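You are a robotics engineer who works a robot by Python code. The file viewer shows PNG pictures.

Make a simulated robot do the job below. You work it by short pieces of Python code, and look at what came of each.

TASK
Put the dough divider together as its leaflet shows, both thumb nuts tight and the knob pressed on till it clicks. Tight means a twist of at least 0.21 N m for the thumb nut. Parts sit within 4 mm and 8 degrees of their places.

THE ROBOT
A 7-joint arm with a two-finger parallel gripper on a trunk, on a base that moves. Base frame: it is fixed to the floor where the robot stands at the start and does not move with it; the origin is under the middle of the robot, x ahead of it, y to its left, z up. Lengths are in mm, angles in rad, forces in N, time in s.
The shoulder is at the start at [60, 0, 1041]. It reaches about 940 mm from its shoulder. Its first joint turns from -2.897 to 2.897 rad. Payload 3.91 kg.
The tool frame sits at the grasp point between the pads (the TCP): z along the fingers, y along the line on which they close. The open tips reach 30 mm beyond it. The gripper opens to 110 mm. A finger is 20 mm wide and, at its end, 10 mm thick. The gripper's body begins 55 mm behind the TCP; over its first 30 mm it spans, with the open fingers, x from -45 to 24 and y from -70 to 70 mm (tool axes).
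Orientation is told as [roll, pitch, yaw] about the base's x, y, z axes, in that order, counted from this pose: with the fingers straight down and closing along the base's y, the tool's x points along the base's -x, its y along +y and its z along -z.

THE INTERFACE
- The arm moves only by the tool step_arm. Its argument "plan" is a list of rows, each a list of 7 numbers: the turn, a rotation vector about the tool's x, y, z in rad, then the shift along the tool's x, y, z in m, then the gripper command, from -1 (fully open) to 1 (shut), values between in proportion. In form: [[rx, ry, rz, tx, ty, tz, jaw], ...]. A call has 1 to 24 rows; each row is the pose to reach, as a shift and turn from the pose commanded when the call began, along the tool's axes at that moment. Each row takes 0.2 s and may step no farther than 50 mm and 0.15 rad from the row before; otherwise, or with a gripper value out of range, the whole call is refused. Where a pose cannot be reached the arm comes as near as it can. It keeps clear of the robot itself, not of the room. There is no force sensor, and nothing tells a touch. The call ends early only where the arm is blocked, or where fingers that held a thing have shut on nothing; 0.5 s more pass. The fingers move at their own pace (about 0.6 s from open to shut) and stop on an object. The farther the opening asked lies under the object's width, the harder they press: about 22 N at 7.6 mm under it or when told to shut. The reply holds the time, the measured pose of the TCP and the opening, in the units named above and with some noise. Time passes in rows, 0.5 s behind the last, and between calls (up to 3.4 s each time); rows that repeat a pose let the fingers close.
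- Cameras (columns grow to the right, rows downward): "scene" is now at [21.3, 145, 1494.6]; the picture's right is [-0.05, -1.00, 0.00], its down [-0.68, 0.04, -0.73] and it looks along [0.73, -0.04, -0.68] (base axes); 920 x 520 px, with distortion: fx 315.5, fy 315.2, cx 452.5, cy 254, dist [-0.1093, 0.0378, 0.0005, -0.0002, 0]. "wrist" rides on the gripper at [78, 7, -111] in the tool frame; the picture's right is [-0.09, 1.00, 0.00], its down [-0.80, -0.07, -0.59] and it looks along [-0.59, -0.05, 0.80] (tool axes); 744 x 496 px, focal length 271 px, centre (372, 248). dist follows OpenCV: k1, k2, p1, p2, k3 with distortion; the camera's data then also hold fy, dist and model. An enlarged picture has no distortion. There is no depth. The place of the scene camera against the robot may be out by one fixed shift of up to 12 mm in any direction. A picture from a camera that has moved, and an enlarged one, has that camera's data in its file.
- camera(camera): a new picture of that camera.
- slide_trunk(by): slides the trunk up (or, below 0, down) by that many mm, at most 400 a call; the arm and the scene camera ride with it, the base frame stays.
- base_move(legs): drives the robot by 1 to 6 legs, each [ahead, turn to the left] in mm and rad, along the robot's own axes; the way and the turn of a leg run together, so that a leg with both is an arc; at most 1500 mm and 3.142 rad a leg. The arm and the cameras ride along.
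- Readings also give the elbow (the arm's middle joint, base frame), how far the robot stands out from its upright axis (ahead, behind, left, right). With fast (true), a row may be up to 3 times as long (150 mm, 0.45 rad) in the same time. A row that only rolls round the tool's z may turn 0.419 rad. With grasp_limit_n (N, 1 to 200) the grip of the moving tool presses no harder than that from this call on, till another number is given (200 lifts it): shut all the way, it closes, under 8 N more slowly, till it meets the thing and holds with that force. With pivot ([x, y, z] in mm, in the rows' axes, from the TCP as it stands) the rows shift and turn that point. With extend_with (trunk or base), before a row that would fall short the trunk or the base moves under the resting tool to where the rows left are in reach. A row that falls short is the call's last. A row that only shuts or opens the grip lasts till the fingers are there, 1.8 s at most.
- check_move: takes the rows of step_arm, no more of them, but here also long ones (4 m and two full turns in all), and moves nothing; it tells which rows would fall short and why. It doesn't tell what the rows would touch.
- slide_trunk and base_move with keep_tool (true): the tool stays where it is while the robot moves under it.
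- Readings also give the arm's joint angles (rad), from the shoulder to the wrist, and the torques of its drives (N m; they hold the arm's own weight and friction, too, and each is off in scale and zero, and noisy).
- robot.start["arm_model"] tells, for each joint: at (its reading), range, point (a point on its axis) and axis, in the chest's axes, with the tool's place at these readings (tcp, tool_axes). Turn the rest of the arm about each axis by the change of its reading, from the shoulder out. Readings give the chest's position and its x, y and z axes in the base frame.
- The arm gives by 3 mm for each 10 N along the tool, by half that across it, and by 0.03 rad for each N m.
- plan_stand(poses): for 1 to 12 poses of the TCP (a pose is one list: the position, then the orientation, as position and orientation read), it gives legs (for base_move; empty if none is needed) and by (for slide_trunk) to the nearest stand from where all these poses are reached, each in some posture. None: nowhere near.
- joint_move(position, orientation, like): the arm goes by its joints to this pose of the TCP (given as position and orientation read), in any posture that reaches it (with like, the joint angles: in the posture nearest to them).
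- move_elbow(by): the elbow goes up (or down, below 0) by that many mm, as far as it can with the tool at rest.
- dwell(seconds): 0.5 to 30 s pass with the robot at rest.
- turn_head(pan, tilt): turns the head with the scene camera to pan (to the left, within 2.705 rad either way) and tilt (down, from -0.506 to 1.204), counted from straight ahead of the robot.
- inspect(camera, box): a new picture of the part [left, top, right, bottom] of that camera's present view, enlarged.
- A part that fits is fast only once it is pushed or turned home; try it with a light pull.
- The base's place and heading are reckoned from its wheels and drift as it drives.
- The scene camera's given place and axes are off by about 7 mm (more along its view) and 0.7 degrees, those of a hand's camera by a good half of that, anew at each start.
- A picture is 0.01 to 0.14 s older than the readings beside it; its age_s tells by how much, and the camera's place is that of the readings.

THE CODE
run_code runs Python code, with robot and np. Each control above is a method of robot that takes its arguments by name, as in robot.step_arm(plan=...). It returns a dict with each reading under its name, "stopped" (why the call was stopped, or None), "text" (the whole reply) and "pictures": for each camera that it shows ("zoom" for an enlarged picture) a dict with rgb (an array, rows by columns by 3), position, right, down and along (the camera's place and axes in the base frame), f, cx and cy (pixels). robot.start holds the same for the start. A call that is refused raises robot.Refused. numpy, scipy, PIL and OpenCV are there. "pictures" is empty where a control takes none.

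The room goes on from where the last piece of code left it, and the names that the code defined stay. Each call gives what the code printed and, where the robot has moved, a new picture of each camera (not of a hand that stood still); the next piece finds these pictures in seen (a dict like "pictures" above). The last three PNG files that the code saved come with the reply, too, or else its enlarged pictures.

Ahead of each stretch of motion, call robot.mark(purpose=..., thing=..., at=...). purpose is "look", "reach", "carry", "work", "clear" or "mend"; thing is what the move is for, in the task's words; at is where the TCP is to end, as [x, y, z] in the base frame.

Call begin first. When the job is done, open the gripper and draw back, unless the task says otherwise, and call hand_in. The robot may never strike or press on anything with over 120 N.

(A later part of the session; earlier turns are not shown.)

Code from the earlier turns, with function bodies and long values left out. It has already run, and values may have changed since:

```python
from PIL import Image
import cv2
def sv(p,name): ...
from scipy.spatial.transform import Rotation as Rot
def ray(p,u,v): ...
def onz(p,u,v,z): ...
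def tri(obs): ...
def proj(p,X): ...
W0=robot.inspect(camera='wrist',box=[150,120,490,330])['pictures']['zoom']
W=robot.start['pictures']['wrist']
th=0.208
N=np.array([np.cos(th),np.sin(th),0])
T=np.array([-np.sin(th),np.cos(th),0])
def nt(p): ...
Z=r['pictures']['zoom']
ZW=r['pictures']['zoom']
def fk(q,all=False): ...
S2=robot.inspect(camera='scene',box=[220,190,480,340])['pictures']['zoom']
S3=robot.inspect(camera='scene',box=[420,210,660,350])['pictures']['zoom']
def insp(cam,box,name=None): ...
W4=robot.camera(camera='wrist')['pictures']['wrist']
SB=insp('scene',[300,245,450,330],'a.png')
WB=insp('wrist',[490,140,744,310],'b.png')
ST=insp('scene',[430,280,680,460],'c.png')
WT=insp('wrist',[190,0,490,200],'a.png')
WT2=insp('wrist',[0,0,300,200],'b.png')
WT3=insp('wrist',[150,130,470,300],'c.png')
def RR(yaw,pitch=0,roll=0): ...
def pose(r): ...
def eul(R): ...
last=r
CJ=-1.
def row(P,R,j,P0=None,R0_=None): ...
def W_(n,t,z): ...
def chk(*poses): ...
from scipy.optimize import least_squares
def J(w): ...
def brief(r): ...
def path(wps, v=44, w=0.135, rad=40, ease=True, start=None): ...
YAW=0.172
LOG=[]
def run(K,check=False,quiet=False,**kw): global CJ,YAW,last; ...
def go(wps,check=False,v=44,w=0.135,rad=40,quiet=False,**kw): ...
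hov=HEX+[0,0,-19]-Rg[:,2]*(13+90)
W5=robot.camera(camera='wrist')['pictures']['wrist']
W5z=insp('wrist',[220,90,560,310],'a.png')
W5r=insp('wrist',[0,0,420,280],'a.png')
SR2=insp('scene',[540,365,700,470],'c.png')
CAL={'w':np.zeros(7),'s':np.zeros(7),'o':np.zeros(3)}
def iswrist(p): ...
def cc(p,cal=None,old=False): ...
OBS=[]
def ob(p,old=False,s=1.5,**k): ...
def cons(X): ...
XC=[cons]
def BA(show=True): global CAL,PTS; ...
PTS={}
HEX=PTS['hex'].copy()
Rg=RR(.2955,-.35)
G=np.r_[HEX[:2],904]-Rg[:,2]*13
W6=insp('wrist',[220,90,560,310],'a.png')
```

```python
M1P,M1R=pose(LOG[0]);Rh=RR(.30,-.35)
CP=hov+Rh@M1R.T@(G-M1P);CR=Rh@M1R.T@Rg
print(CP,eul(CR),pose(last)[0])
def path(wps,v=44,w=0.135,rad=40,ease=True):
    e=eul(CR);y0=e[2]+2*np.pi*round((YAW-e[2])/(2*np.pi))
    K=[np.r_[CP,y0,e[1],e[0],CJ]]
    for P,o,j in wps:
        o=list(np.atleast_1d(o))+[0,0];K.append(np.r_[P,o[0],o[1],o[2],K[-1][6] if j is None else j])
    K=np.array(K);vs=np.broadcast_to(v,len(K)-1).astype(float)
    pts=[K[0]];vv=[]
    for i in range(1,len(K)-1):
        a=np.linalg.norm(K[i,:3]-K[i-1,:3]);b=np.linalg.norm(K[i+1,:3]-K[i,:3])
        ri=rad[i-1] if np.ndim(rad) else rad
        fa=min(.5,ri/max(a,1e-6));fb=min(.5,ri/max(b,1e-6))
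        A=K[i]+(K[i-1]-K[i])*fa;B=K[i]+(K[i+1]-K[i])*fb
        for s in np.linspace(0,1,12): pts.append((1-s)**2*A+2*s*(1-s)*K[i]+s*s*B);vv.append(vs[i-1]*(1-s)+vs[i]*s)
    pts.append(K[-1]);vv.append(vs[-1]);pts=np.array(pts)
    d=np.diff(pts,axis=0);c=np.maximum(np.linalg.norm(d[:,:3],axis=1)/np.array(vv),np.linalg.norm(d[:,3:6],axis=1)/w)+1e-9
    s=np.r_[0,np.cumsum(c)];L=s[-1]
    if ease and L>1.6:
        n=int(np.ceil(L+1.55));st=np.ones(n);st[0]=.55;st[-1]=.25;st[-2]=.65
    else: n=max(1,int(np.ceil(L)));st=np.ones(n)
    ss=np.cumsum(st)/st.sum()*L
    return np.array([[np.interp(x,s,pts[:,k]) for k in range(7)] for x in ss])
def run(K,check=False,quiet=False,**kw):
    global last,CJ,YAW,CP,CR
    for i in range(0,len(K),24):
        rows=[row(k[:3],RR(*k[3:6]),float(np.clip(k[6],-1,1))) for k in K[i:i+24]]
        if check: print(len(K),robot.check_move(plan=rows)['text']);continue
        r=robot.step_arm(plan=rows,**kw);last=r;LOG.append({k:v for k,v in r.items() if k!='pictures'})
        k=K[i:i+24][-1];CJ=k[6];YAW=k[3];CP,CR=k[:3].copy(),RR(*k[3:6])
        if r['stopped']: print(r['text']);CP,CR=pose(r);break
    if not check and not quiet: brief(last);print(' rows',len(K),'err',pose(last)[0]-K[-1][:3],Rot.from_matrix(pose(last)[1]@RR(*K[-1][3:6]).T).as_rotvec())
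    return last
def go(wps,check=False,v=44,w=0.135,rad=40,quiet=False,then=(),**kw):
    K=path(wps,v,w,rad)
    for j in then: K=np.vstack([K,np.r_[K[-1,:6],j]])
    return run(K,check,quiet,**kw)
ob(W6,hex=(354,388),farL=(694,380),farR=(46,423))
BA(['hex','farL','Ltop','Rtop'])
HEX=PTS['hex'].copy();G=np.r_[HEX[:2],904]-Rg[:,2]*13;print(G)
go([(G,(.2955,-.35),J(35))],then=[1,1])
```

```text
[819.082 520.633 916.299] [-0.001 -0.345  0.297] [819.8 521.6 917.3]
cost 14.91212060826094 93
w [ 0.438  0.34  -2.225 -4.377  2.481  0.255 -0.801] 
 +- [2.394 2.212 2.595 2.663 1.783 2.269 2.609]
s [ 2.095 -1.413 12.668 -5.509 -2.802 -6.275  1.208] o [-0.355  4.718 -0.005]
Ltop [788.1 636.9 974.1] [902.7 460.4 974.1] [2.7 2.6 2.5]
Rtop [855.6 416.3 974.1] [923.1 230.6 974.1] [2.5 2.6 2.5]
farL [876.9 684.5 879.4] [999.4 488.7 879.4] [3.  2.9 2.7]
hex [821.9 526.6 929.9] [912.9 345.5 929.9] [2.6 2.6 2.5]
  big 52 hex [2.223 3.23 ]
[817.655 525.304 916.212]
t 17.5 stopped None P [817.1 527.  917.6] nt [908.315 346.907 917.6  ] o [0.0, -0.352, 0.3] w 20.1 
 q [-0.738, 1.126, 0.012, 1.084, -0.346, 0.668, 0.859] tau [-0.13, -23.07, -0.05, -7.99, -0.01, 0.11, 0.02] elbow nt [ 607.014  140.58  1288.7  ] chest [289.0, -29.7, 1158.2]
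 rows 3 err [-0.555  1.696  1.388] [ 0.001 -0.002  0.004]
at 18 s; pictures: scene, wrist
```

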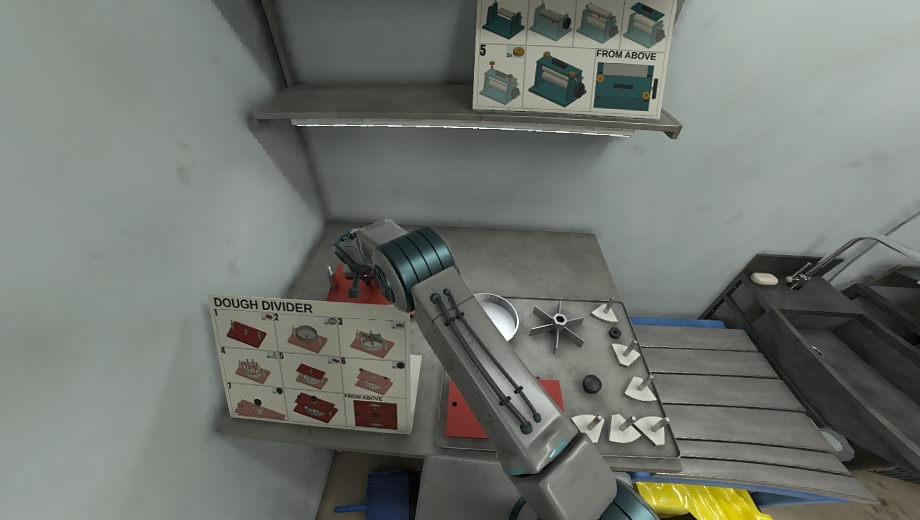

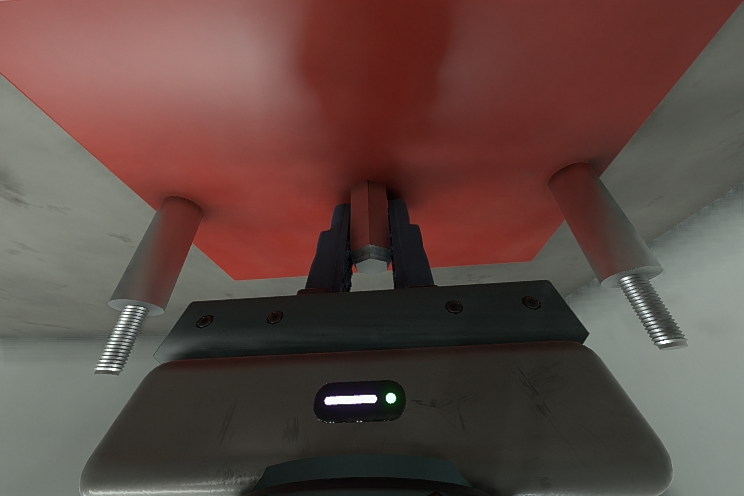

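```python
W7=robot.camera(camera='wrist')['pictures']['wrist'];S7=insp('scene',[300,245,450,330])
robot.mark(purpose='carry',thing='base plate of the dough divider, slid out from behind the leaflet',at=list(W_(1010,-60,916)))
go([(G+N*6-T*6,(.2955,-.35),1)],v=3)
S8=insp('scene',[300,245,450,330],'a.png')
def shift(a,b,box):
    x0,y0,x1,y1=box;t=a['rgb'][y0:y1,x0:x1];m=cv2.matchTemplate(b['rgb'],t,cv2.TM_CCOEFF_NORMED);_,v,_,l=cv2.minMaxLoc(m);return l[0]-x0,l[1]-y0,v
print(shift(SB,S7,(165,110,230,200)),shift(SB,S8,(165,110,230,200)))
```

```text
t 19.0 stopped None P [817.1 527.  917.6] nt [908.315 346.907 917.6  ] o [0.0, -0.352, 0.3] w 20.1 
 q [-0.733, 1.127, 0.014, 1.08, -0.344, 0.67, 0.853] tau [6.99, -23.94, -4.96, -10.87, -1.43, 0.28, 0.07] elbow nt [ 611.684  138.981 1287.6  ] chest [286.2, -31.1, 1157.9]
 rows 5 err [-7.665  6.328  1.388] [ 0.001 -0.002  0.004]
(0, 0, 0.9403157234191895) (7, -3, 0.9421156644821167)
at 19 s; pictures: scene, wrist, a.png
```

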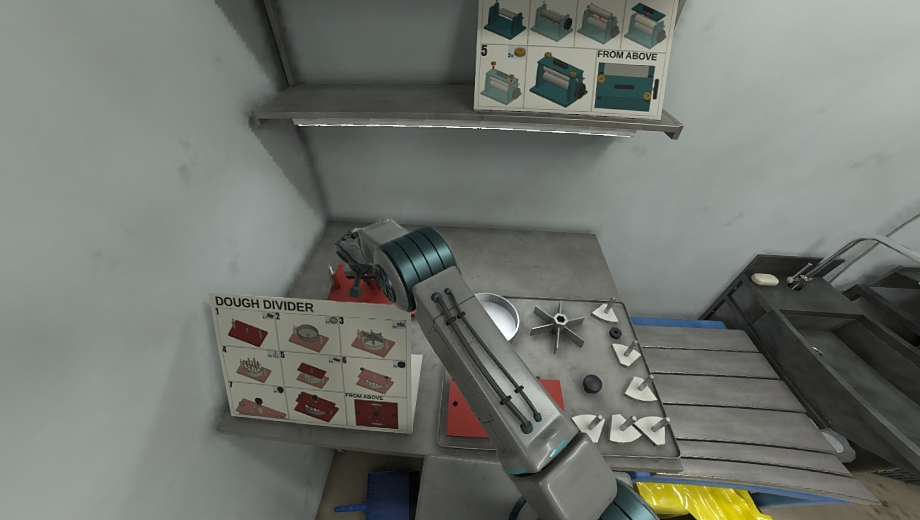

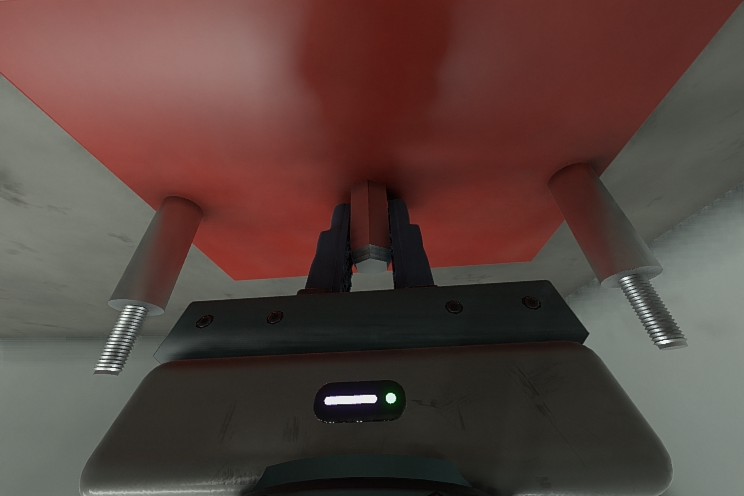

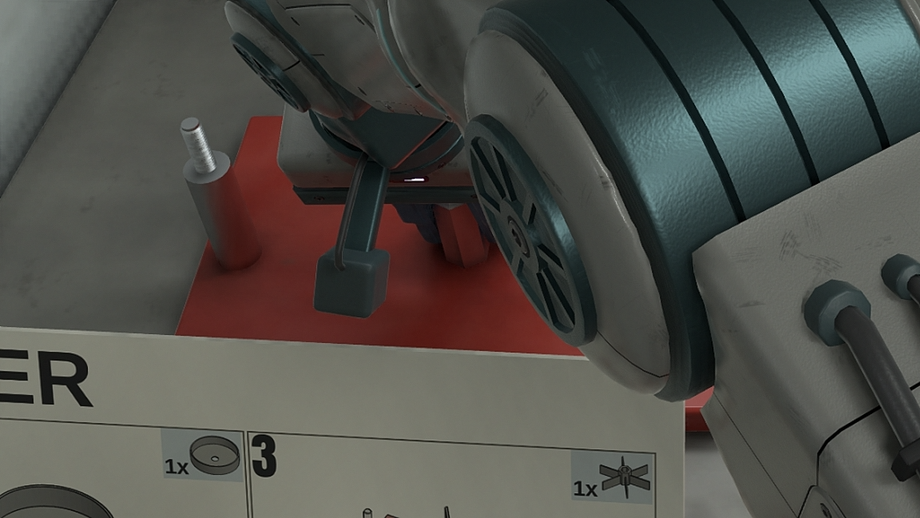

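```python
def jac(q):
    p,R=fk(q);Jm=np.zeros((6,7))
    for i in range(7):
        d=np.array(q,float);d[i]+=1e-5;p2,R2=fk(d);Jm[:3,i]=(p2-p)/1e-2;Jm[3:,i]=Rot.from_matrix(R2@R.T).as_rotvec()/1e-5
    return Jm
def force(r,r0):
    Jm=jac(r['joint angles']);dt=np.array(r['joint torques'])-np.array(r0['joint torques'])
    F=np.linalg.lstsq(Jm[:3].T,dt,rcond=None)[0];return np.array(r['chest axes']).T@F
print(nt(force(LOG[-1],LOG[-2])))
RG=LOG[-2]
go([(G+N*11-T*17,(.2955,-.35),1)],v=3)
print(nt(force(last,RG)))
```

```text
[11.655 -3.318 -0.708]
t 20.6 stopped None P [817.2 527.  917.6] nt [908.413 346.886 917.6  ] o [0.004, -0.349, 0.303] w 20.1 
 q [-0.717, 1.115, 0.019, 1.101, -0.339, 0.658, 0.841] tau [16.05, -25.2, -10.8, -9.41, -3.18, 2.1, -0.05] elbow nt [ 609.324  136.515 1289.7  ] chest [285.9, -26.1, 1159.9]
 rows 6 err [-14.728  16.058   1.388] [0.003 0.002 0.009]
[ 12.938 -17.455   3.693]
at 21 s; pictures: scene, wrist
```

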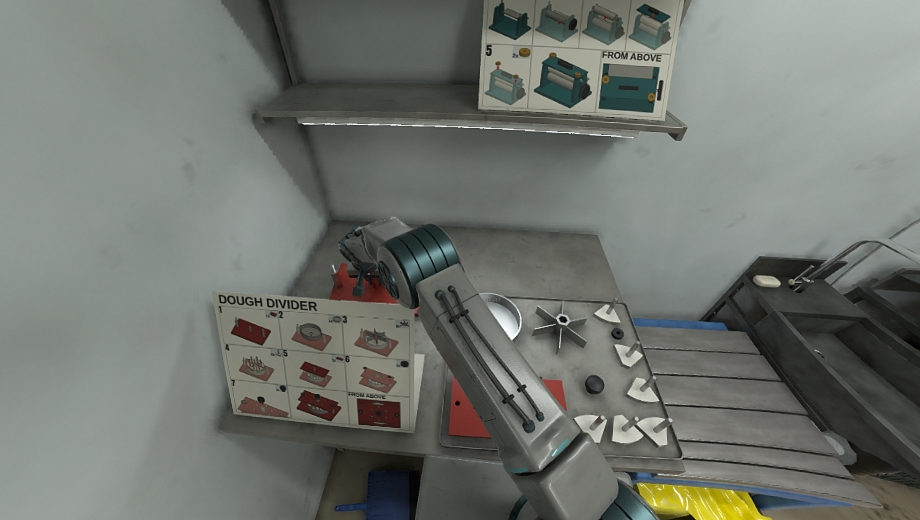

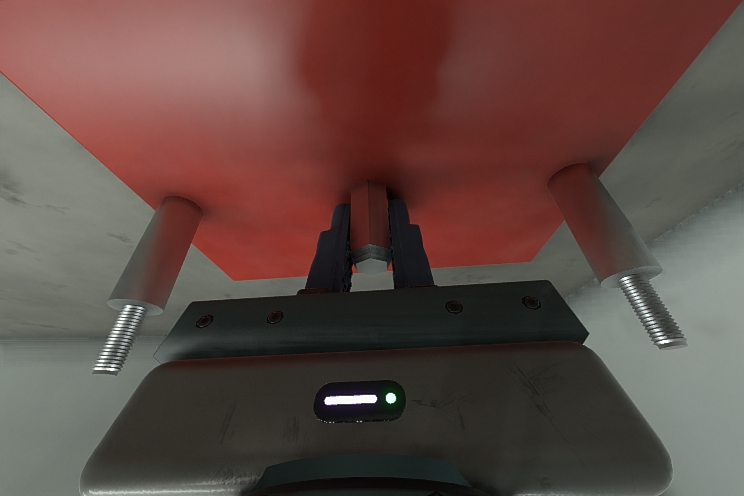

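```python
for l in LOG[-3:]: print({k:l[k] for k in ('robot x, y, heading','chest position','chest axes','stands out','trunk travel left (down, up)')})
W8=robot.camera(camera='wrist')['pictures']['wrist']
a=cv2.cvtColor(W7['rgb'],cv2.COLOR_RGB2GRAY).astype(np.float32);b=cv2.cvtColor(W8['rgb'],cv2.COLOR_RGB2GRAY).astype(np.float32)
for bx in [(0,130,90,330),(80,280,180,390),(600,250,700,360),(660,130,744,260)]:
    x0,y0,x1,y1=bx;print(cv2.phaseCorrelate(cv2.GaussianBlur(a,(0,0),1)[y0:y1,x0:x1],cv2.GaussianBlur(b,(0,0),1)[y0:y1,x0:x1]))
```

```text
{'robot x, y, heading': [287.4, -32.1, 0.176], 'chest position': [289.0, -29.7, 1158.2], 'chest axes': [[0.9851, 0.1717, -0.0002], [-0.1717, 0.9851, -0.0003], [0.0002, 0.0003, 1.0]], 'stands out': [642.0, 250.0, 514.0, 258.0], 'trunk travel left (down, up)': [-604.0, 6.0]}
{'robot x, y, heading': [287.2, -32.1, 0.178], 'chest position': [286.2, -31.1, 1157.9], 'chest axes': [[0.9847, 0.1741, 0.0009], [-0.1741, 0.9847, -0.001], [-0.0011, 0.0008, 1.0]], 'stands out': [643.0, 250.0, 513.0, 258.0], 'trunk travel left (down, up)': [-604.0, 6.0]}
{'robot x, y, heading': [287.3, -32.1, 0.183], 'chest position': [285.9, -26.1, 1159.9], 'chest axes': [[0.9839, 0.1789, 0.0013], [-0.1789, 0.9839, -0.0057], [-0.0023, 0.0054, 1.0]], 'stands out': [645.0, 250.0, 510.0, 258.0], 'trunk travel left (down, up)': [-604.0, 6.0]}
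((-0.2743857843027371, -0.055307087222345785), 0.7775720234976874)
((-0.5942374109404511, 0.16565215809978895), 0.8669310973485311)
((-0.25448753765657983, -0.1309486801112456), 0.9578695028622946)
((0.014882799977357308, 0.49560596182294603), 0.9877590047577282)
at 21 s; pictures: none, as the robot has not moved
```

```python
from scipy.ndimage import map_coordinates,gaussian_filter,gaussian_filter1d
def samp(p,X,blur=.7):
    key='_b%g'%blur
    if key not in p: p[key]=gaussian_filter(p['rgb'].astype(np.float32),(blur,blur,0))
    uv=proj(p,X.reshape(-1,3))
    return np.stack([map_coordinates(p[key][...,c],[uv[:,1],uv[:,0]],order=1,cval=np.nan) for c in range(3)],1).reshape(X.shape[:-1]+(3,))
def circ(p,c,r,dl=2.,pol=0,ang=None,it=3,fixr=False):
    c=np.array(c,float);a=np.radians(np.arange(0,360,4) if ang is None else np.array(ang))
    for k in range(it):
        s=np.linspace(-dl,dl,61);U=np.stack([np.cos(a),np.sin(a),0*a],1)
        I=samp(p,c+U[:,None,:]*(r+s)[None,:,None]);g=gaussian_filter1d(I,1.5,axis=1,order=1)
        g=np.linalg.norm(g,axis=2) if pol==0 else pol*g.mean(2)
        ok=~np.isnan(g).any(1);g=np.nan_to_num(g);i=g.argmax(1);m=g.max(1);ok&=(i>1)&(i<59)&(m>.15*np.median(m))
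        Q=(c+U*(r+s[i])[:,None])[ok,:2]
        f=least_squares(lambda x:np.linalg.norm(Q-x[:2],axis=1)-(r if fixr else x[2]),[c[0],c[1],r],loss='cauchy',f_scale=dl/10)
        c[:2]=f.x[:2];r=r if fixr else f.x[2];dl=max(dl*.6,min(dl,.8))
    return c,r,float(np.median(abs(f.fun))),int(ok.sum())
def ortho(p,c,half,sc=4,yaw=None):
    # top view at height c[2]; up = +n (or yaw), left = +t
    y=th if yaw is None else yaw;n_=np.array([np.cos(y),np.sin(y),0]);t_=np.array([-np.sin(y),np.cos(y),0])
    hh=np.broadcast_to(half,2);a=-np.arange(-hh[0]*sc,hh[0]*sc)/sc;b=-np.arange(-hh[1]*sc,hh[1]*sc)/sc
    X=np.array(c)+a[:,None,None]*n_+b[None,:,None]*t_
    return np.nan_to_num(samp(p,X,.01)).astype(np.uint8)
def ring(c,r,n=48): a=np.linspace(0,2*np.pi,n+1);return np.array(c)+r*np.stack([np.cos(a),np.sin(a),0*a],1)
def draw(p,curves,name,gain=1,col=(0,255,0),up=1):
    im=np.clip(p['rgb']*float(gain),0,255).astype(np.uint8)
    if up!=1: im=cv2.resize(im,None,fx=up,fy=up,interpolation=cv2.INTER_CUBIC)
    for C in curves: cv2.polylines(im,[(((proj(p,C)+.5)*up-.5)*16).astype(np.int32)],False,col,1,cv2.LINE_AA,4)
    Image.fromarray(im).save(name)
a=cc(WT3);b=cc(ST)
def c3(p,uvs,z):
    Q=np.array([onz(p,*uv,z)[:2] for uv in uvs]);A=np.c_[2*Q,np.ones(len(Q))];s=np.linalg.lstsq(A,(Q**2).sum(1),rcond=None)[0];return np.r_[s[:2],z],np.sqrt(s[2]+s[0]**2+s[1]**2)
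ca=circ(a,*c3(a,[(428,250),(693,240),(565,129),(560,359)],905),dl=3,pol=-1);print(ca)
cb=circ(b,*c3(b,[(171,100),(343,110),(265,177),(250,35)],905),dl=3,pol=-1);print(cb)
print(tri([(a,*proj(a,ca[0])[0]),(b,*proj(b,cb[0])[0])]))
for z in (866,870):
    print(circ(a,onz(a,557.5,232,z),12,dl=3,pol=1),circ(b,onz(b,254,121,z),12,dl=3,pol=1))
```

```text
(array([790.511, 176.505, 905.   ]), np.float64(85.3433105066169), 0.05546114479783881, 90)
(array([790.608, 177.397, 905.   ]), np.float64(85.76104402983752), 0.17617923450806927, 83)
(array([792.868, 177.31 , 901.412]), [0.3799508901488268, 0.37995089014889943])
(array([792.171, 176.896, 866.   ]), np.float64(12.631082337434728), 0.094163054203519, 90) (array([792.832, 177.695, 866.   ]), np.float64(12.72040761107712), 0.12049491027466441, 90)
(array([790.045, 176.418, 870.   ]), np.float64(12.50027669631893), 0.09912007260056832, 90) (array([790.107, 177.435, 870.   ]), np.float64(12.646567714784547), 0.13287548113484782, 90)
at 21 s; pictures: none, as the robot has not moved
```

```python
PAN=np.array([791,176.7,905.]);yp=th-1.83
uy=np.array([-np.sin(yp),np.cos(yp),0]);GP=PAN-uy*84
robot.mark(purpose='clear',thing='base plate of the dough divider',at=list(G-Rg[:,2]*100))
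go([(G+[-.5,1,0],(.2955,-.35),1)],v=10,then=[J(45),J(45)],quiet=True)
robot.mark(purpose='reach',thing='pan',at=list(GP))
wps=[(G-Rg[:,2]*130,(.25,-.3),J(45)),(W_(850,110,1070),(-.8,0),J(40)),(GP+[0,0,85],(yp,0),J(36))]
go(wps,check=True,rad=60)
go(wps,rad=60)
W9=robot.camera(camera='wrist')['pictures']['wrist']
W9a=insp('wrist',[0,0,372,248],'a.png');W9b=insp('wrist',[330,50,744,326],'b.png')
```

```text
18 every row is in reach
t 26.6 stopped None P [707.2 179.6 989.9] nt [729.045  29.69  989.9  ] o [0.003, 0.005, -1.618] w 35.8 
 q [-0.56, 0.48, -0.269, 2.157, 0.251, 0.529, 1.895] tau [-0.13, -14.52, -1.04, -6.64, -0.07, 0.17, -0.04] elbow nt [ 517.671    4.905 1476.3  ] chest [287.7, -32.3, 1158.7]
 rows 18 err [ 0.09  -1.399 -0.1  ] [ 0.005 -0.003  0.004]
at 27 s; pictures: scene, wrist, a.png, b.png
```

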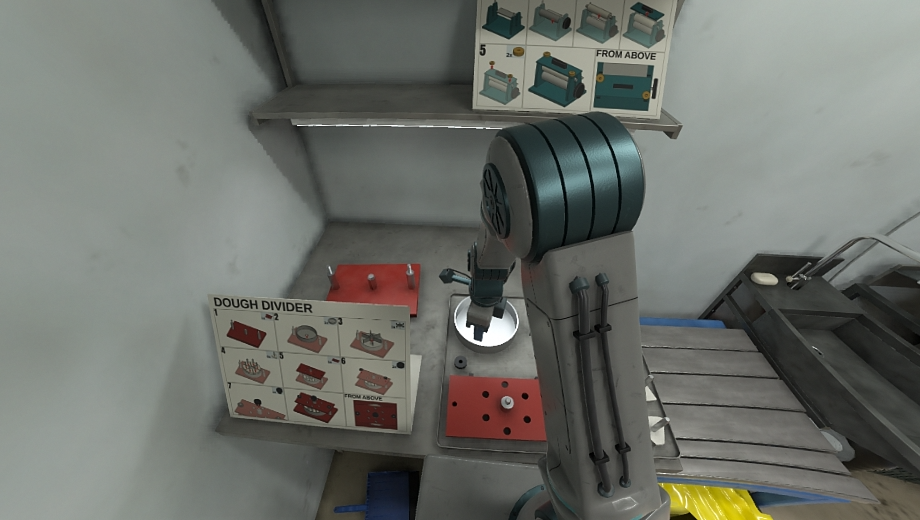

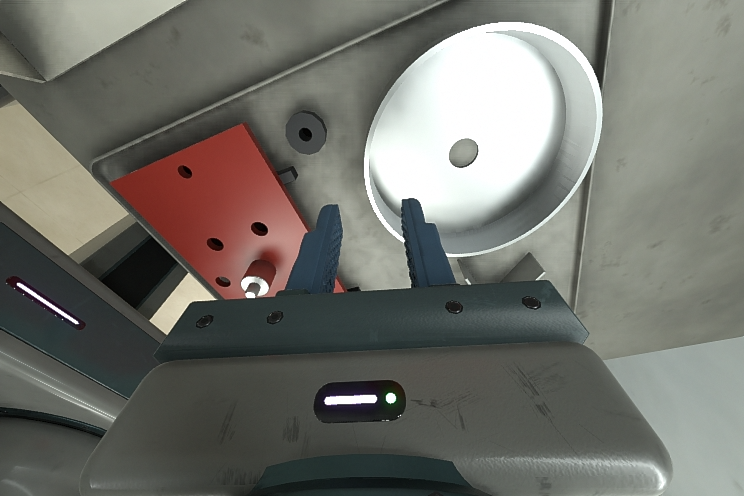

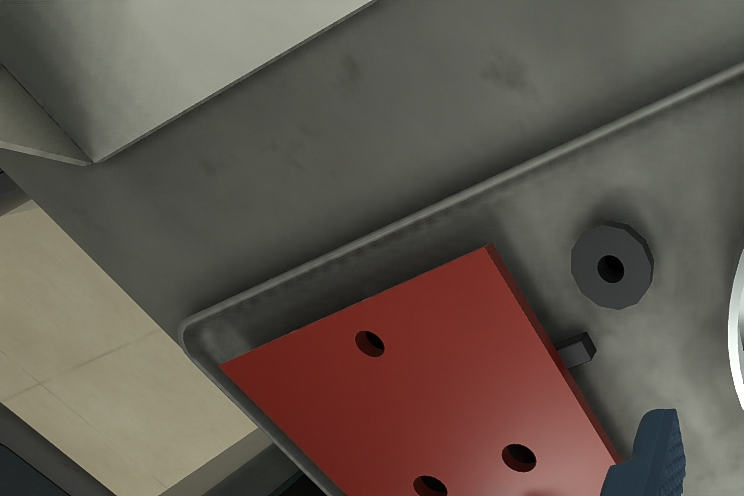

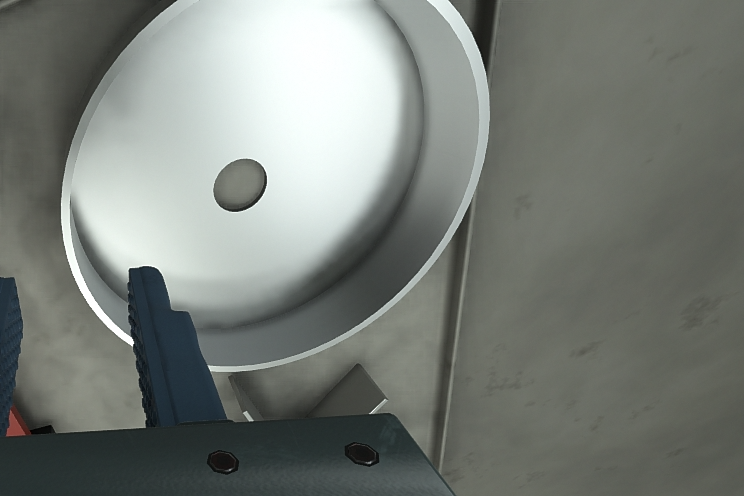

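```python
W9c=insp('wrist',[0,170,240,420],'a.png')
W9r=insp('wrist',[340,0,744,270])
W9p=insp('wrist',[90,95,390,300],'b.png')
def rob(X,r=None):
    r=r or last;return np.array(r['chest axes'])@(X-np.array(r['chest position'])*[1,1,0])
def onplane(p,u,v,n,d):
    o,dd=ray(p,u,v);return o+dd*(d-o@n)/(dd@n)
ax=np.array(last['chest axes'][0]);c0=np.array(last['chest position'])
a=cc(W9)
for xf in (150,160,170,180):
    print(xf,[rob(onplane(a,*uv,ax,c0@ax+xf)).round(0) for uv in [(0,203),(163,335),(0,222),(0,330),(125,397),(0,350)]])
b=cc(robot.camera(camera='scene')['pictures']['scene'])
for z in (960,980,1000): print([rob(onz(b,*uv,z)).round(0) for uv in [(424,456),(530,463)]])
print('edge',[nt(onz(cc(W9a),*uv,864)) for uv in [(33,200),(260,428)]],[rob(onz(cc(W9a),*uv,864)) for uv in [(33,200),(260,428)]])
```

```text
150 [array([150., 204., 901.]), array([150.,  21., 903.]), array([150., 192., 913.]), array([150., 130., 974.]), array([150.,  15., 973.]), array([150., 120., 984.])]
160 [array([160., 204., 907.]), array([160.,  27., 910.]), array([160., 193., 919.]), array([160., 133., 978.]), array([160.,  21., 977.]), array([160., 122., 988.])]
170 [array([170., 205., 914.]), array([170.,  32., 916.]), array([170., 193., 925.]), array([170., 135., 982.]), array([170.,  27., 981.]), array([170., 125., 992.])]
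180 [array([180., 205., 920.]), array([180.,  38., 922.]), array([180., 194., 931.]), array([180., 138., 986.]), array([180.,  33., 985.]), array([180., 128., 995.])]
[array([173., 224., 960.]), array([181.,  33., 960.])]
[array([169., 222., 980.]), array([176.,  37., 980.])]
[array([ 164.,  220., 1000.]), array([ 171.,   41., 1000.])]
edge [array([482.907, 164.076, 864.   ]), array([481.567,  56.823, 864.   ])] [array([199.016, 262.188, 863.985]), array([201.466, 154.958, 863.983])]
at 27 s; pictures: a.png, b.png
```

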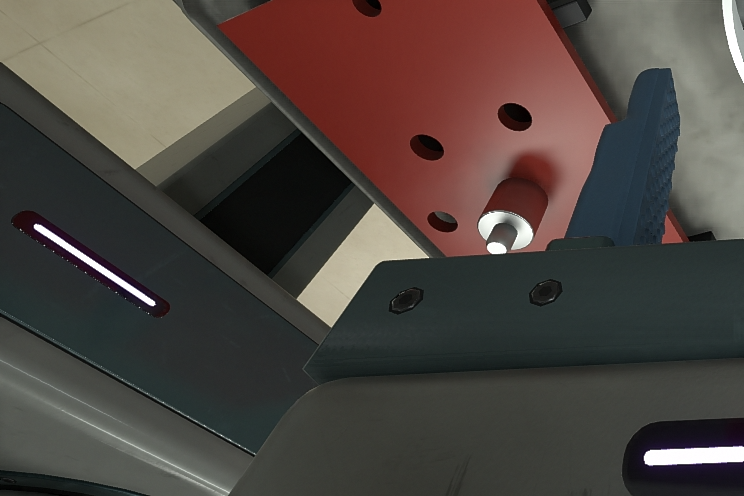

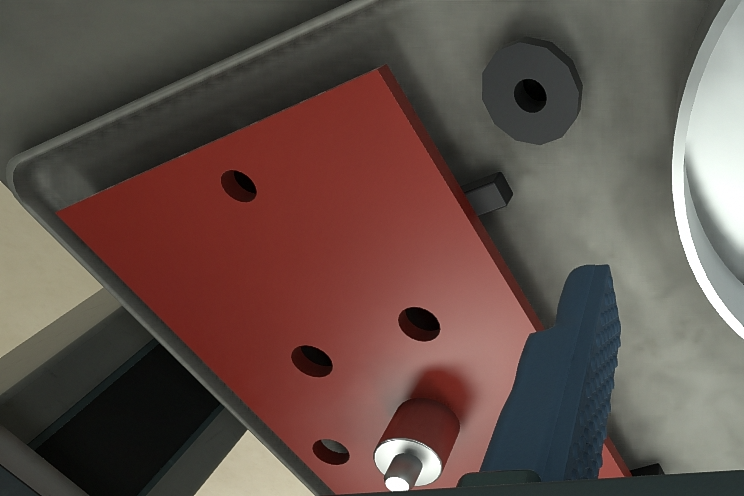

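```python
a=cc(W9c)
for xf in (0,40,80,120): print('col',[rob(onplane(a,*uv,ax,c0@ax+xf)).round(0) for uv in [(255,90),(272,103),(375,205)]])
CIR={}
def obc(p,name,c=None,r=None,old=False,s=.8,**k):
    c=PTS[name] if c is None else c;r=r or CIR[name]
    a=cc(p,old=old);res=circ(a,c,r,**k);uv=proj(a,res[0])[0]
    OBS[:]=[o for o in OBS if not(o[0]==name and o[1] is p)]
    OBS.append((name,p,uv[0],uv[1],s,old));CIR[name]=r
    if name not in PTS: PTS[name]=res[0]
    print(name,res[0].round(1),round(res[1],2),round(res[2],2),res[3]);return res
a=cc(WT)
init={'hL':((616,49),5.5),'hR':((104.5,137),5.5),'hF':((376,228),7.5),'hFL':((461,148),7.5),'hFR':((271,179),7.5),'hNR':((235,34),7.5)}
for n,(uv,r) in init.items(): obc(WT,n,onz(a,*uv,882),r,dl=2,pol=1)
a=cc(W9p)
for n,(uv,r) in {'hL':((239,186),5.5),'hFL':((419,324),7.5),'hNL':((312,361),7.5),'hN':((331,452),7.5)}.items(): obc(W9p,n,onz(a,*uv,882),r,dl=1.5,pol=0)
obc(W9p,'nut1',onz(a,530,96,877),5,dl=1.5,pol=1);obc(WT,'nut1',onz(cc(WT),594,316,877),5,dl=1.5,pol=1)
obc(WT3,'rim',PAN,85.4,dl=2,pol=-1);obc(ST,'rim',PAN,85.4,dl=2.5,pol=-1);obc(W9r,'rim',PAN,85.4,dl=5,pol=-1,it=5)
obc(WT3,'pan',onz(cc(WT3),557.5,232,869),12.5,dl=2,pol=1);obc(ST,'pan',onz(cc(ST),254,121,869),12.5,dl=2,pol=1);obc(W9b,'pan',onz(cc(W9b),240,185,869),12.5,dl=2,pol=1)
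obc(WT,'boss',onz(cc(WT),346,92,907),13,dl=2,pol=-1);obc(W9p,'boss',onz(a,408,463,907),13,dl=2,pol=-1)
obc(W9p,'pin',onz(a,397,484,919),4,dl=1.2,pol=-1)
XC.append(lambda X:[(X[a][2]-X['hL'][2])/.2 for a in ('hFL','hFR','hNR','hNL')]+list((X['rim']-X['pan'])[:2]/.2)+list((X['boss']-X['pin'])[:2]/.2))
BA()
draw(cc(W9p),[ring(PTS[n],CIR[n]) for n in CIR],'a.png',1.5,up=1.5)
```

```text
col [array([  0., 114., 690.]), array([  0.,  98., 686.]), array([  0., -34., 683.])]
col [array([ 40., 122., 725.]), array([ 40., 107., 722.]), array([ 40., -13., 718.])]
col [array([ 80., 130., 760.]), array([ 80., 117., 757.]), array([ 80.,   7., 754.])]
col [array([120., 138., 795.]), array([120., 126., 792.]), array([120.,  28., 790.])]
hL [555.7 198.7 882. ] 5.69 0.06 90
hR [605.9 -26.6 882. ] 5.73 0.05 90
hF [631.8  97.3 882. ] 8.09 0.05 90
hFL [596.4 135.8 882. ] 8.01 0.05 90
hFR [616.1  47.5 882. ] 8.09 0.04 90
hNR [565.2  36.2 882. ] 8.12 0.05 90
hL [550.8 193.4 882. ] 5.71 0.06 90
hFL [591.3 130.4 882. ] 8.11 0.05 90
hNL [540.4 119.1 882. ] 8.1 0.08 90
hN [524.6  69.2 882. ] 8.11 0.08 90
nut1 [658.2 207.7 877. ] 5.28 0.03 90
nut1 [663.2 212.9 877. ] 5.23 0.06 90
rim [790.5 176.5 905. ] 85.34 0.08 90
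rim [790.6 177.4 905. ] 85.77 0.19 83
rim [786.3 172.8 905. ] 84.8 0.06 83
pan [790.6 176.5 869. ] 12.54 0.09 90
pan [790.8 177.5 869. ] 12.68 0.15 90
pan [786.4 172.7 869. ] 12.57 0.04 90
boss [580.7  86.1 907. ] 13.63 0.07 90
boss [574.9  79.6 907. ] 13.31 0.14 79
pin [574.6  79.5 919. ] 4.61 0.12 90
cost 17.49126288845974 113
w [ 0.617 -1.649 -5.422 -1.827  0.749 -0.501 -0.509] 
 +- [0.399 1.852 2.026 1.893 1.227 2.132 2.496]
s [ 1.102 -1.037 10.98  -8.187 -1.797 -6.948 -0.093] o [ 0.852  3.782 -0.005]
Lsh [784.  635.7 944.3] [898.3 460.1 944.3] [1.2 0.7 2.7]
Ltop [784.  635.6 974. ] [898.4 460.  974. ] [1.2 0.7 2.6]
Rsh [851.5 415.2 944.2] [918.9 230.4 944.2] [0.8 0.4 2.7]
Rtop [851.6 415.3 974. ] [919.  230.5 974. ] [0.8 0.4 2.6]
boss [576.5  85.3 909.9] [581.7 -35.6 909.9] [0.6 0.4 2.9]
cFL [614.5 226.8 883.9] [648.1  95.  883.9] [0.7 0.7 3. ]
farL [872.6 683.  879.1] [994.8 488.1 879.1] [1.7 1.3 2.8]
farR [952.1 426.6 879. ] [1019.7  220.8  879. ] [1.5 0.6 2.8]
hF [627.4  96.5 884. ] [633.8 -35.1 884. ] [0.6 0.4 3. ]
hFL [592.  134.9 883.9] [607.1   9.7 883.9] [0.5 0.4 3. ]
hFR [611.7  46.7 883.9] [608.2 -80.6 883.9] [0.6 0.5 3. ]
hL [551.5 197.7 883.9] [580.4  79.5 883.9] [0.5 0.5 3. ]
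hN [525.5  74.  883.9] [529.5 -36.2 883.9] [0.8 0.6 3. ]
hNL [541.2 123.6 883.9] [555.    9.2 883.9] [0.8 0.6 3. ]
hNR [560.8  35.4 883.9] [556.1 -81.1 883.9] [0.7 0.5 3. ]
hR [601.5 -27.3 884. ] [ 582.9 -150.9  884. ] [0.7 0.5 3. ]
hex [817.8 525.5 929.9] [908.7 345.3 929.9] [1.  0.4 2.6]
leaf [ 617.1  306.8 1123.4] [ 667.1  172.8 1123.4] [0.7 1.  2.7]
nut1 [658.7 211.8 878.9] [688.2  71.3 878.9] [0.3 0.4 3.1]
nut2 [ 852.3 -174.2  878.9] [ 797.9 -346.5  878.9] [1.5 1.5 3.1]
pan [787.2 176.  868. ] [806.6   9.6 868. ] [0.6 0.4 3.2]
pin [576.5  85.3 922. ] [581.7 -35.6 922. ] [0.6 0.4 2.9]
rim [787.2 176.  904.2] [806.6   9.6 904.2] [0.6 0.4 3.1]
s1 [ 580.  -101.   941.7] [ 546.6 -218.6  941.7] [0.9 0.9 3.2]
s2 [ 594.9 -171.1  941.7] [ 546.8 -290.3  941.7] [1.  1.2 3.2]
s4 [ 700.1 -221.5  941.7] [ 639.2 -361.3  941.7] [1.1 1.5 3.2]
  big 46 hex [2.005 3.2  ]
at 27 s; pictures: a.png
```

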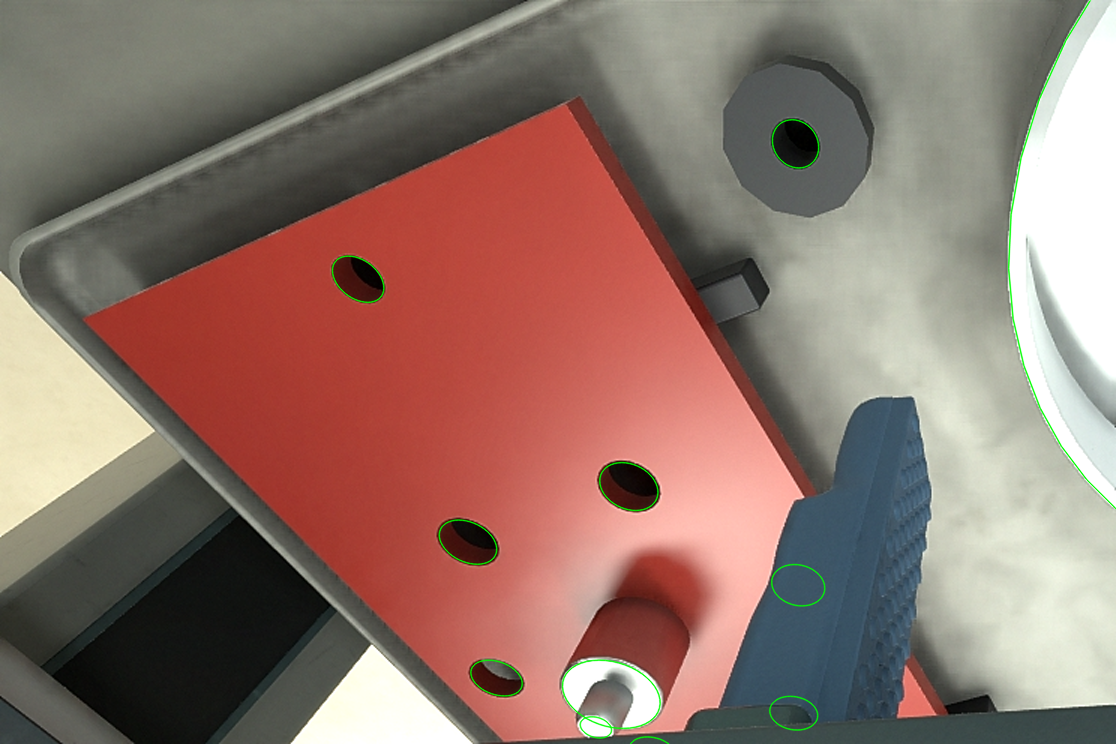

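```python
P_,R_=pose(last)
MP=R_.T@(W9['position']-P_);MR=R_.T@np.array([W9['right'],W9['down'],W9['along']]).T;print(MP,MR)
P_,R_=pose(robot.start);print(R_.T@(W['position']-P_),R_.T@np.array([W['right'],W['down'],W['along']]).T)
MP=(MP+R_.T@(W['position']-P_))/2;MR=Rot.from_matrix((MR+R_.T@np.array([W['right'],W['down'],W['along']]).T)/2).as_matrix()
def toolcam(p,dy=0):
    q=dict(p);q.update(position=MP-[0,dy,0],right=MR[:,0],down=MR[:,1],along=MR[:,2]);return cc(q)
def toolpose(p):
    R=np.array([p['right'],p['down'],p['along']]).T@MR.T;R=Rot.from_matrix(R).as_matrix();return np.array(p['position'])-R@MP,R
F9=insp('wrist',[310,180,434,263],'a.png')
def crop(p,c,h=30,k=6,g=2):
    im=p['rgb'][c[1]-h:c[1]+h,c[0]-h:c[0]+h];return cv2.resize(np.clip(im*float(g),0,255).astype(np.uint8),None,fx=k,fy=k,interpolation=cv2.INTER_CUBIC)
Image.fromarray(np.vstack([np.hstack([crop(W5z,(230,260)),crop(W5z,(427,243))]),np.hstack([crop(W0,(278,213)),crop(W0,(693,181))])])).save('b.png')
print(tri([(toolcam(W5z,-25.4),230,260),(toolcam(W0,-54.95),278,213)]),tri([(toolcam(W5z,25.4),427,243.5),(toolcam(W0,54.95),693,181)]))
for nm,u1,u2 in [('legL',(160,220),(592,188)),('legR',(663,163),(150,325)),('dustFR',(354,221),(412,214)),('dustNL',(252,409),(492,12))]:
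    print(nm,nt(onz(cc(Z,old=True),*u1,0)),nt(onz(cc(ZW,old=True),*u2,0)))
print('dust near corner',nt(onz(cc(ZW,old=True),367,86,2)),'now FR',nt(onz(b,419,472,2)))
for z in (150,200,450,500): print(z,[nt(onz(cc(Z,old=True),*uv,z)).round(0) for uv in [(152,186),(670,133),(105,112),(708,52)]],[nt(onz(cc(ZW,old=True),*uv,z)).round(0) for uv in [(140,342),(622,192)]])
```

```text
[  76.026    6.282 -112.103] [[-0.088 -0.801 -0.593]
 [ 0.996 -0.071 -0.053]
 [ 0.    -0.595  0.804]]
[  79.5      6.21  -110.194] [[-0.089 -0.8   -0.593]
 [ 0.996 -0.071 -0.054]
 [ 0.001 -0.596  0.803]]
(array([ 8.29 , -2.196, 31.594]), [0.09051303507053521, 0.09051303507052043]) (array([ 9.432,  0.62 , 29.288]), [0.15216437867514468, 0.15216437867512936])
legL [641.317 598.637   0.   ] [664.495 588.757   0.   ]
legR [ 645.187 -393.598    0.   ] [ 654.077 -386.554    0.   ]
dustFR [600.361 230.785   0.   ] [603.714 233.558   0.   ]
dustNL [329.16  405.485   0.   ] [332.344 417.021   0.   ]
dust near corner [368.409 188.843   2.   ] now FR [604.666 230.533   2.   ]
150 [array([643., 577., 150.]), array([ 640., -370.,  150.]), array([793., 688., 150.]), array([ 796., -506.,  150.])] [array([ 642., -371.,  150.]), array([648., 575., 150.])]
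200 [array([621., 561., 200.]), array([ 618., -351.,  200.]), array([766., 668., 200.]), array([ 769., -482.,  200.])] [array([ 628., -352.,  200.]), array([633., 551., 200.])]
450 [array([513., 482., 450.]), array([ 510., -253.,  450.]), array([630., 568., 450.]), array([ 632., -358.,  450.])] [array([ 559., -259.,  450.]), array([562., 431., 450.])]
500 [array([491., 466., 500.]), array([ 489., -233.,  500.]), array([602., 548., 500.]), array([ 604., -334.,  500.])] [array([ 545., -240.,  500.]), array([548., 407., 500.])]
at 27 s; pictures: a.png, b.png
```

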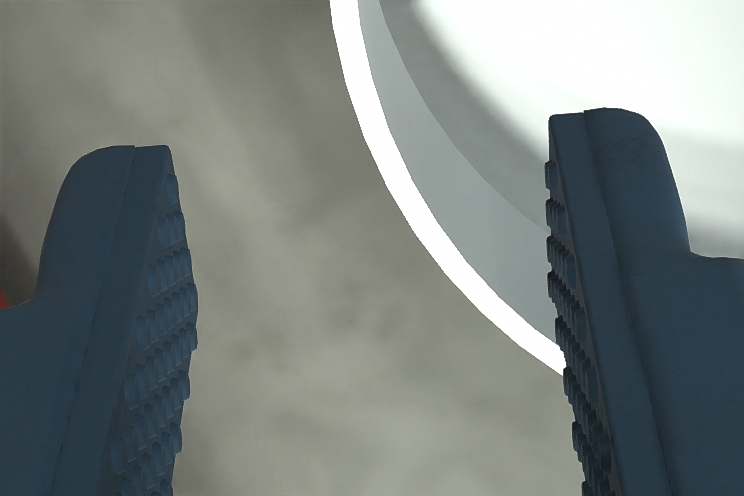

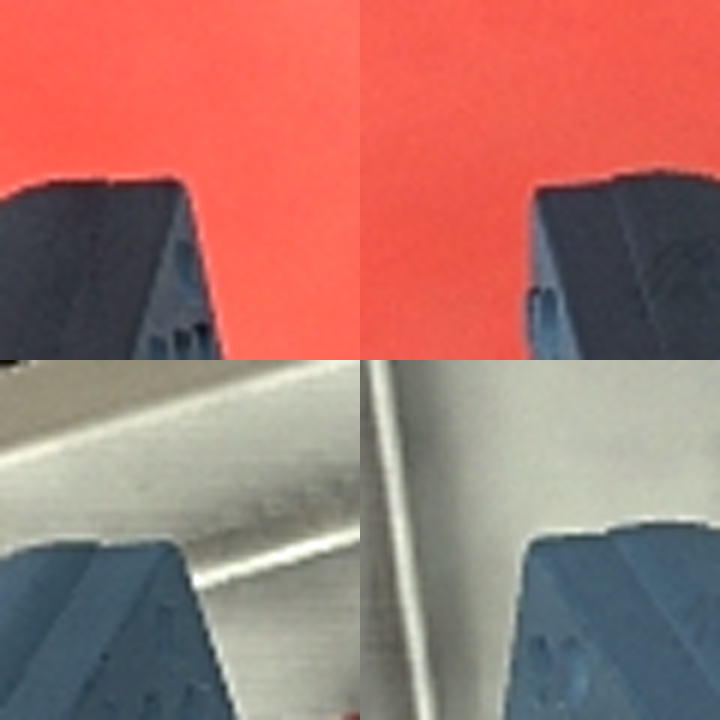

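```python
r4={'position':[663.7,136.5,1142.7],'orientation':[0,.001,.172]}
for p,l in [(W,robot.start),(W4,r4),(W5,LOG[0]),(W5z,LOG[0]),(W6,LOG[1]),(W7,LOG[2]),(W8,LOG[4]),(W9,last),(F9,last),(last['pictures'].get('wrist',W9),last)]:
    P_,R_=pose(l);Rc=np.array([p['right'],p['down'],p['along']]).T@MR.T
    print(P_,p['position']-P_-R_@[78,7,-111],Rot.from_matrix(Rc@R_.T).as_rotvec()*1e3,p['age_s'])
for l in [robot.start]+LOG:
    p,R=fk(l['joint angles']);A=np.array(l['chest axes']).T;P_,R_=pose(l)
    print(A@p+l['chest position']-P_,Rot.from_matrix(A@R@R_.T).as_rotvec()*1e3)
print(last['pictures'].keys())
```

```text
[ 400.   101.1 1145. ] [-1.5   -0.789 -0.807] [-0.518 -0.588 -0.074] 0.047
[ 663.7  136.5 1142.7] [-0.662 -0.466  1.922] [-0.582  0.183  1.134] 0.028
[797.9 532.9 992.1] [ 0.62  -1.483 -1.073] [-0.018  2.799 -0.373] 0.03
[797.9 532.9 992.1] [ 0.62  -1.483 -1.073] [-0.018  2.799 -0.373] 0.03
[819.8 521.6 917.3] [-0.852 -1.204  1.107] [-0.177  0.56   2.961] 0.052
[817.1 527.  917.6] [-0.323 -2.141 -0.202] [ 1.037 -0.035  2.683] 0.022
[817.2 527.  917.6] [ 1.252 -2.558  0.339] [-2.482  0.701  0.216] 0.034
[707.2 179.6 989.9] [-0.814 -1.943  1.091] [ 0.563 -0.545  0.072] 0.023
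[707.2 179.6 989.9] [-0.814 -1.943  1.091] [ 0.563 -0.545  0.072] 0.023
[707.2 179.6 989.9] [-0.814 -1.943  1.091] [ 0.563 -0.545  0.072] 0.023
[-1.49  -0.015  0.509] [-1.211 -1.08  -0.086]
[ 1.613  0.383 -1.701] [-1.545  1.367  0.309]
[1.001 0.222 0.229] [-0.621 -0.805 -0.168]
[ 2.07   0.169 -0.921] [ 0.079 -1.213 -0.303]
[ 0.556 -1.026 -0.358] [ 0.316 -1.367  1.861]
[ 1.73  -1.706  1.101] [-2.372 -0.728  0.166]
[-0.344  0.08   1.767] [ 3.125 -2.707  0.944]
[-0.171 -2.469  1.223] [-0.604  0.759 -1.379]
dict_keys([])
at 27 s; pictures: none, as the robot has not moved
```

```python
MP=np.array([78.,7,-111])
STN={};STC={}
def key(p): return ('w' if iswrist(p) else 's',)+tuple(np.round(p['position'],1))
def reg(p,l=None):
    k=key(p)
    if iswrist(p) and k not in STN:
        P1,R1=pose(l or last);P2,R2=toolpose(p)
        R=Rot.from_matrix([R1,R2]).mean().as_matrix();P2=np.array(p['position'])-R@MP
        STN[k]=((P1+P2)/2,R)
    return p
for p,l in [(W,robot.start),(W4,r4),(W5,LOG[0]),(W6,LOG[1]),(W7,LOG[2]),(W8,LOG[4]),(W9,last)]: reg(p,l)
def tp(p,stc=None):
    k=key(p);P,R=STN[k];d=STC.get(k) if stc is None else stc
    if d is not None: P=P+d[:3];R=Rot.from_rotvec(d[3:]).as_matrix()@R
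    return P,R
def camat(p,P,R,cal=None):
    d=(cal or CAL)['w'];M=R@MR@Rot.from_rotvec(d[3:6]).as_matrix();pos=P+R@(MP+MR@d[:3])
    q=dict(p);q.update(position=pos,right=M[:,0],down=M[:,1],along=M[:,2],f=p['f']*(1+d[6]),fy=p['f']*(1+d[6]));return q
def toolcam(p,dy=0): return camat(p,np.array([0,-dy,0.]),np.eye(3))
def cc(p,cal=None,old=False,stc=None):
    cal=cal or CAL
    if iswrist(p): q=camat(p,*tp(p,stc),cal)
    else:
        d=cal['s'];M=np.array([p['right'],p['down'],p['along']]).T
        pos=np.array(p['position'])+M@d[:3];M=M@Rot.from_rotvec(d[3:6]).as_matrix()
        e=STC.get(key(p)) if stc is None else stc
        if e is not None: pos=pos+e[:3];M=Rot.from_rotvec(e[3:]).as_matrix()@M
        q=dict(p);q.update(position=pos,right=M[:,0],down=M[:,1],along=M[:,2],f=p['f']*(1+d[6]),fy=p.get('fy',p['f'])*(1+d[6]))
    if old:
        o=cal['o'];Rz=Rot.from_rotvec([0,0,o[2]]).as_matrix()
        q.update(position=Rz@q['position']+[o[0],o[1],0],right=Rz@q['right'],down=Rz@q['down'],along=Rz@q['along'])
    return q
def insp(cam,box,name=None):
    p=robot.inspect(camera=cam,box=[int(round(b)) for b in box])['pictures']['zoom']
    if name: sv(p,name)
    return reg(p)
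def cam(c='wrist'): return reg(robot.camera(camera=c)['pictures'][c])
FING=[(W5z,50.4,(230.3,259.6),(425.3,243.8)),(W0,109.95,(277.5,212.8),(691,180.3)),(F9,35.9,(169,145),(549,115))]
def BA(show=True):
    global CAL,PTS
    names=sorted({o[0] for o in OBS});ix={n:i for i,n in enumerate(names)}
    X0=[]
    for n in names:
        if n in PTS: X0.append(PTS[n]);continue
        oo=[(cc(o[1],old=o[5]),o[2],o[3]) for o in OBS if o[0]==n]
        X0.append(tri(oo)[0] if len(oo)>1 else onz(*oo[0],900))
    groups={}
    for k,o in enumerate(OBS): groups.setdefault(id(o[1]),[]).append(k)
    G=[(OBS[g[0]][1],OBS[g[0]][5],np.array([ix[OBS[k][0]] for k in g]),np.array([OBS[k][2:4] for k in g]),np.array([OBS[k][4] for k in g]),g) for g in groups.values()]
    sts=sorted({key(g[0]) for g in G});si=[sts.index(key(g[0])) for g in G];ns=len(sts)
    pr=np.r_[[2.5,2.5,4.5,.005,.005,.005,.003],[8,8,10,.009,.009,.009,.003],[10,10,.02],[1.5,1,.5],np.ravel([[.55]*3+[.0013]*3 if k[0]=='w' else [.8]*3+[.0015]*3 for k in sts])];m=len(pr)
    def f(x):
        cal={'w':x[:7],'s':x[7:14],'o':x[14:17]};X=x[m:].reshape(-1,3);C=x[20:m].reshape(-1,6)
        r=[((proj(cc(p,cal,old,C[j]),X[i])-uv)/s[:,None]).ravel() for (p,old,i,uv,s,g),j in zip(G,si)]
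        for p,w,a,b in FING:
            h=w/2+.8+x[18];r.append((proj(camat(p,np.zeros(3),np.eye(3),cal),[[9+x[17],-h,30+x[19]],[9+x[17],h,30+x[19]]])-[a,b]).ravel()/(p['f']/700))
        D=dict(zip(names,X))
        return np.concatenate(r+[x[:m]/pr]+[np.array(c(D),float) for c in XC])
    x0=np.r_[CAL['w'],CAL['s'],CAL['o'],0,0,0,np.ravel([STC.get(k,np.zeros(6)) for k in sts]),np.ravel(X0)]
    s=least_squares(f,x0,x_scale=np.r_[pr,np.ones(len(x0)-m)*3],loss='soft_l1',f_scale=2,max_nfev=25)
    x=s.x;sd=np.sqrt(np.diag(np.linalg.pinv(s.jac.T@s.jac)))
    CAL={'w':x[:7],'s':x[7:14],'o':x[14:17]};PTS.update(zip(names,x[m:].reshape(-1,3)));STC.update(zip(sts,x[20:m].reshape(-1,6)))
    print('cost',s.cost,len(s.fun)-len(x));sc=np.array([1,1,1,1e3,1e3,1e3,1e3])
    print('w',x[:7]*sc,'\n +-',sd[:7]*sc,'fing',x[17:20]);print('s',x[7:14]*sc,'o',x[14:17])
    if show:
        for n,e in zip(names,sd[m:].reshape(-1,3)):
            if show is True or n in show: print(n,PTS[n].round(1),nt(PTS[n]).round(1),e.round(1))
    k=0
    for p,old,i,uv,sg,g in G:
        for j in range(len(i)):
            e=s.fun[k:k+2];k+=2
            if np.linalg.norm(e)>2.5: print('  big',g[j],names[i[j]],e*sg[j])
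import time;t0=time.time()
BA(['hex','Ltop','Rtop','Lsh','Rsh','rim','pan','farL','nut1','hL','pin','boss']);print(time.time()-t0)
for k,v in STC.items(): print(k,v*[1,1,1,1e3,1e3,1e3])
a=cc(W9r);print(circ(a,PTS['rim'],85,dl=1.5,pol=-1),circ(a,PTS['rim'],82,dl=1.5,pol=1,ang=np.arange(-130,60,3)))
```

```text
cost 13.248966474771493 125
w [ 0.339 -1.372 -5.635 -1.149  1.872 -0.374 -1.336] 
 +- [0.326 0.818 0.956 2.058 1.802 1.551 2.561] fing [ 0.373  0.25  -0.018]
s [ 1.878 -1.902 10.497 -8.495 -3.098 -5.179  0.505] o [-0.234  3.32  -0.004]
Lsh [784.1 636.6 944.8] [898.7 461.  944.8] [0.9 0.8 1.1]
Ltop [784.2 636.5 974.6] [898.7 460.9 974.6] [0.9 0.8 1.1]
Rsh [851.8 415.7 944.8] [919.3 230.8 944.8] [0.9 0.5 1.1]
Rtop [851.9 415.7 974.6] [919.4 230.8 974.6] [0.8 0.5 1.1]
boss [576.7  85.9 909.1] [582.  -35.1 909.1] [0.7 0.6 1.4]
farL [873.4 684.3 879. ] [995.9 489.2 879. ] [1.4 1.4 1.4]
hL [551.6 198.5 883. ] [580.7  80.3 883. ] [0.7 0.5 1.4]
hex [818.1 526.1 929.9] [909.1 345.8 929.9] [0.8 0.5 1.1]
nut1 [659.  212.7 878.1] [688.7  72.  878.1] [0.5 0.5 1.6]
pan [788.  176.7 866.8] [807.5  10.1 866.8] [0.7 0.5 2. ]
pin [576.6  85.8 921.2] [581.9 -35.1 921.2] [0.7 0.6 1.4]
rim [788.  176.7 903.1] [807.5  10.1 903.1] [0.7 0.5 1.8]
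0.7879557609558105
('s', np.float64(20.6), np.float64(159.8), np.float64(1611.6)) [ 0.28   0.003 -0.062 -0.043 -0.317 -0.116]
('s', np.float64(281.0), np.float64(129.6), np.float64(1611.6)) [-0.079  0.032 -0.02   0.022  0.113  0.23 ]
('s', np.float64(281.2), np.float64(129.5), np.float64(1611.6)) [-0.133 -0.086  0.056 -0.133  0.403  0.043]
('w', np.float64(320.5), np.float64(107.2), np.float64(1255.2)) [-0.132  0.008 -0.061 -0.046  0.293  0.093]
('w', np.float64(585.1), np.float64(129.6), np.float64(1255.7)) [ 0.025  0.121  0.311  0.38  -0.393 -0.148]
('w', np.float64(689.7), np.float64(505.2), np.float64(1068.0)) [ 0.103  0.023 -0.092 -0.138  0.021  0.262]
('w', np.float64(710.9), np.float64(494.3), np.float64(996.5)) [-0.165 -0.09   0.049 -0.196 -0.039 -0.211]
('w', np.float64(716.7), np.float64(254.7), np.float64(1102.4)) [ 0.137 -0.038 -0.185 -0.059 -0.198 -0.123]
(array([787.98 , 176.702, 903.136]), np.float64(85.88523991871585), 0.058758399590274735, 83) (array([788.1  , 176.786, 903.136]), np.float64(82.11952010120828), 0.09002271485337587, 55)
at 27 s; pictures: none, as the robot has not moved
```

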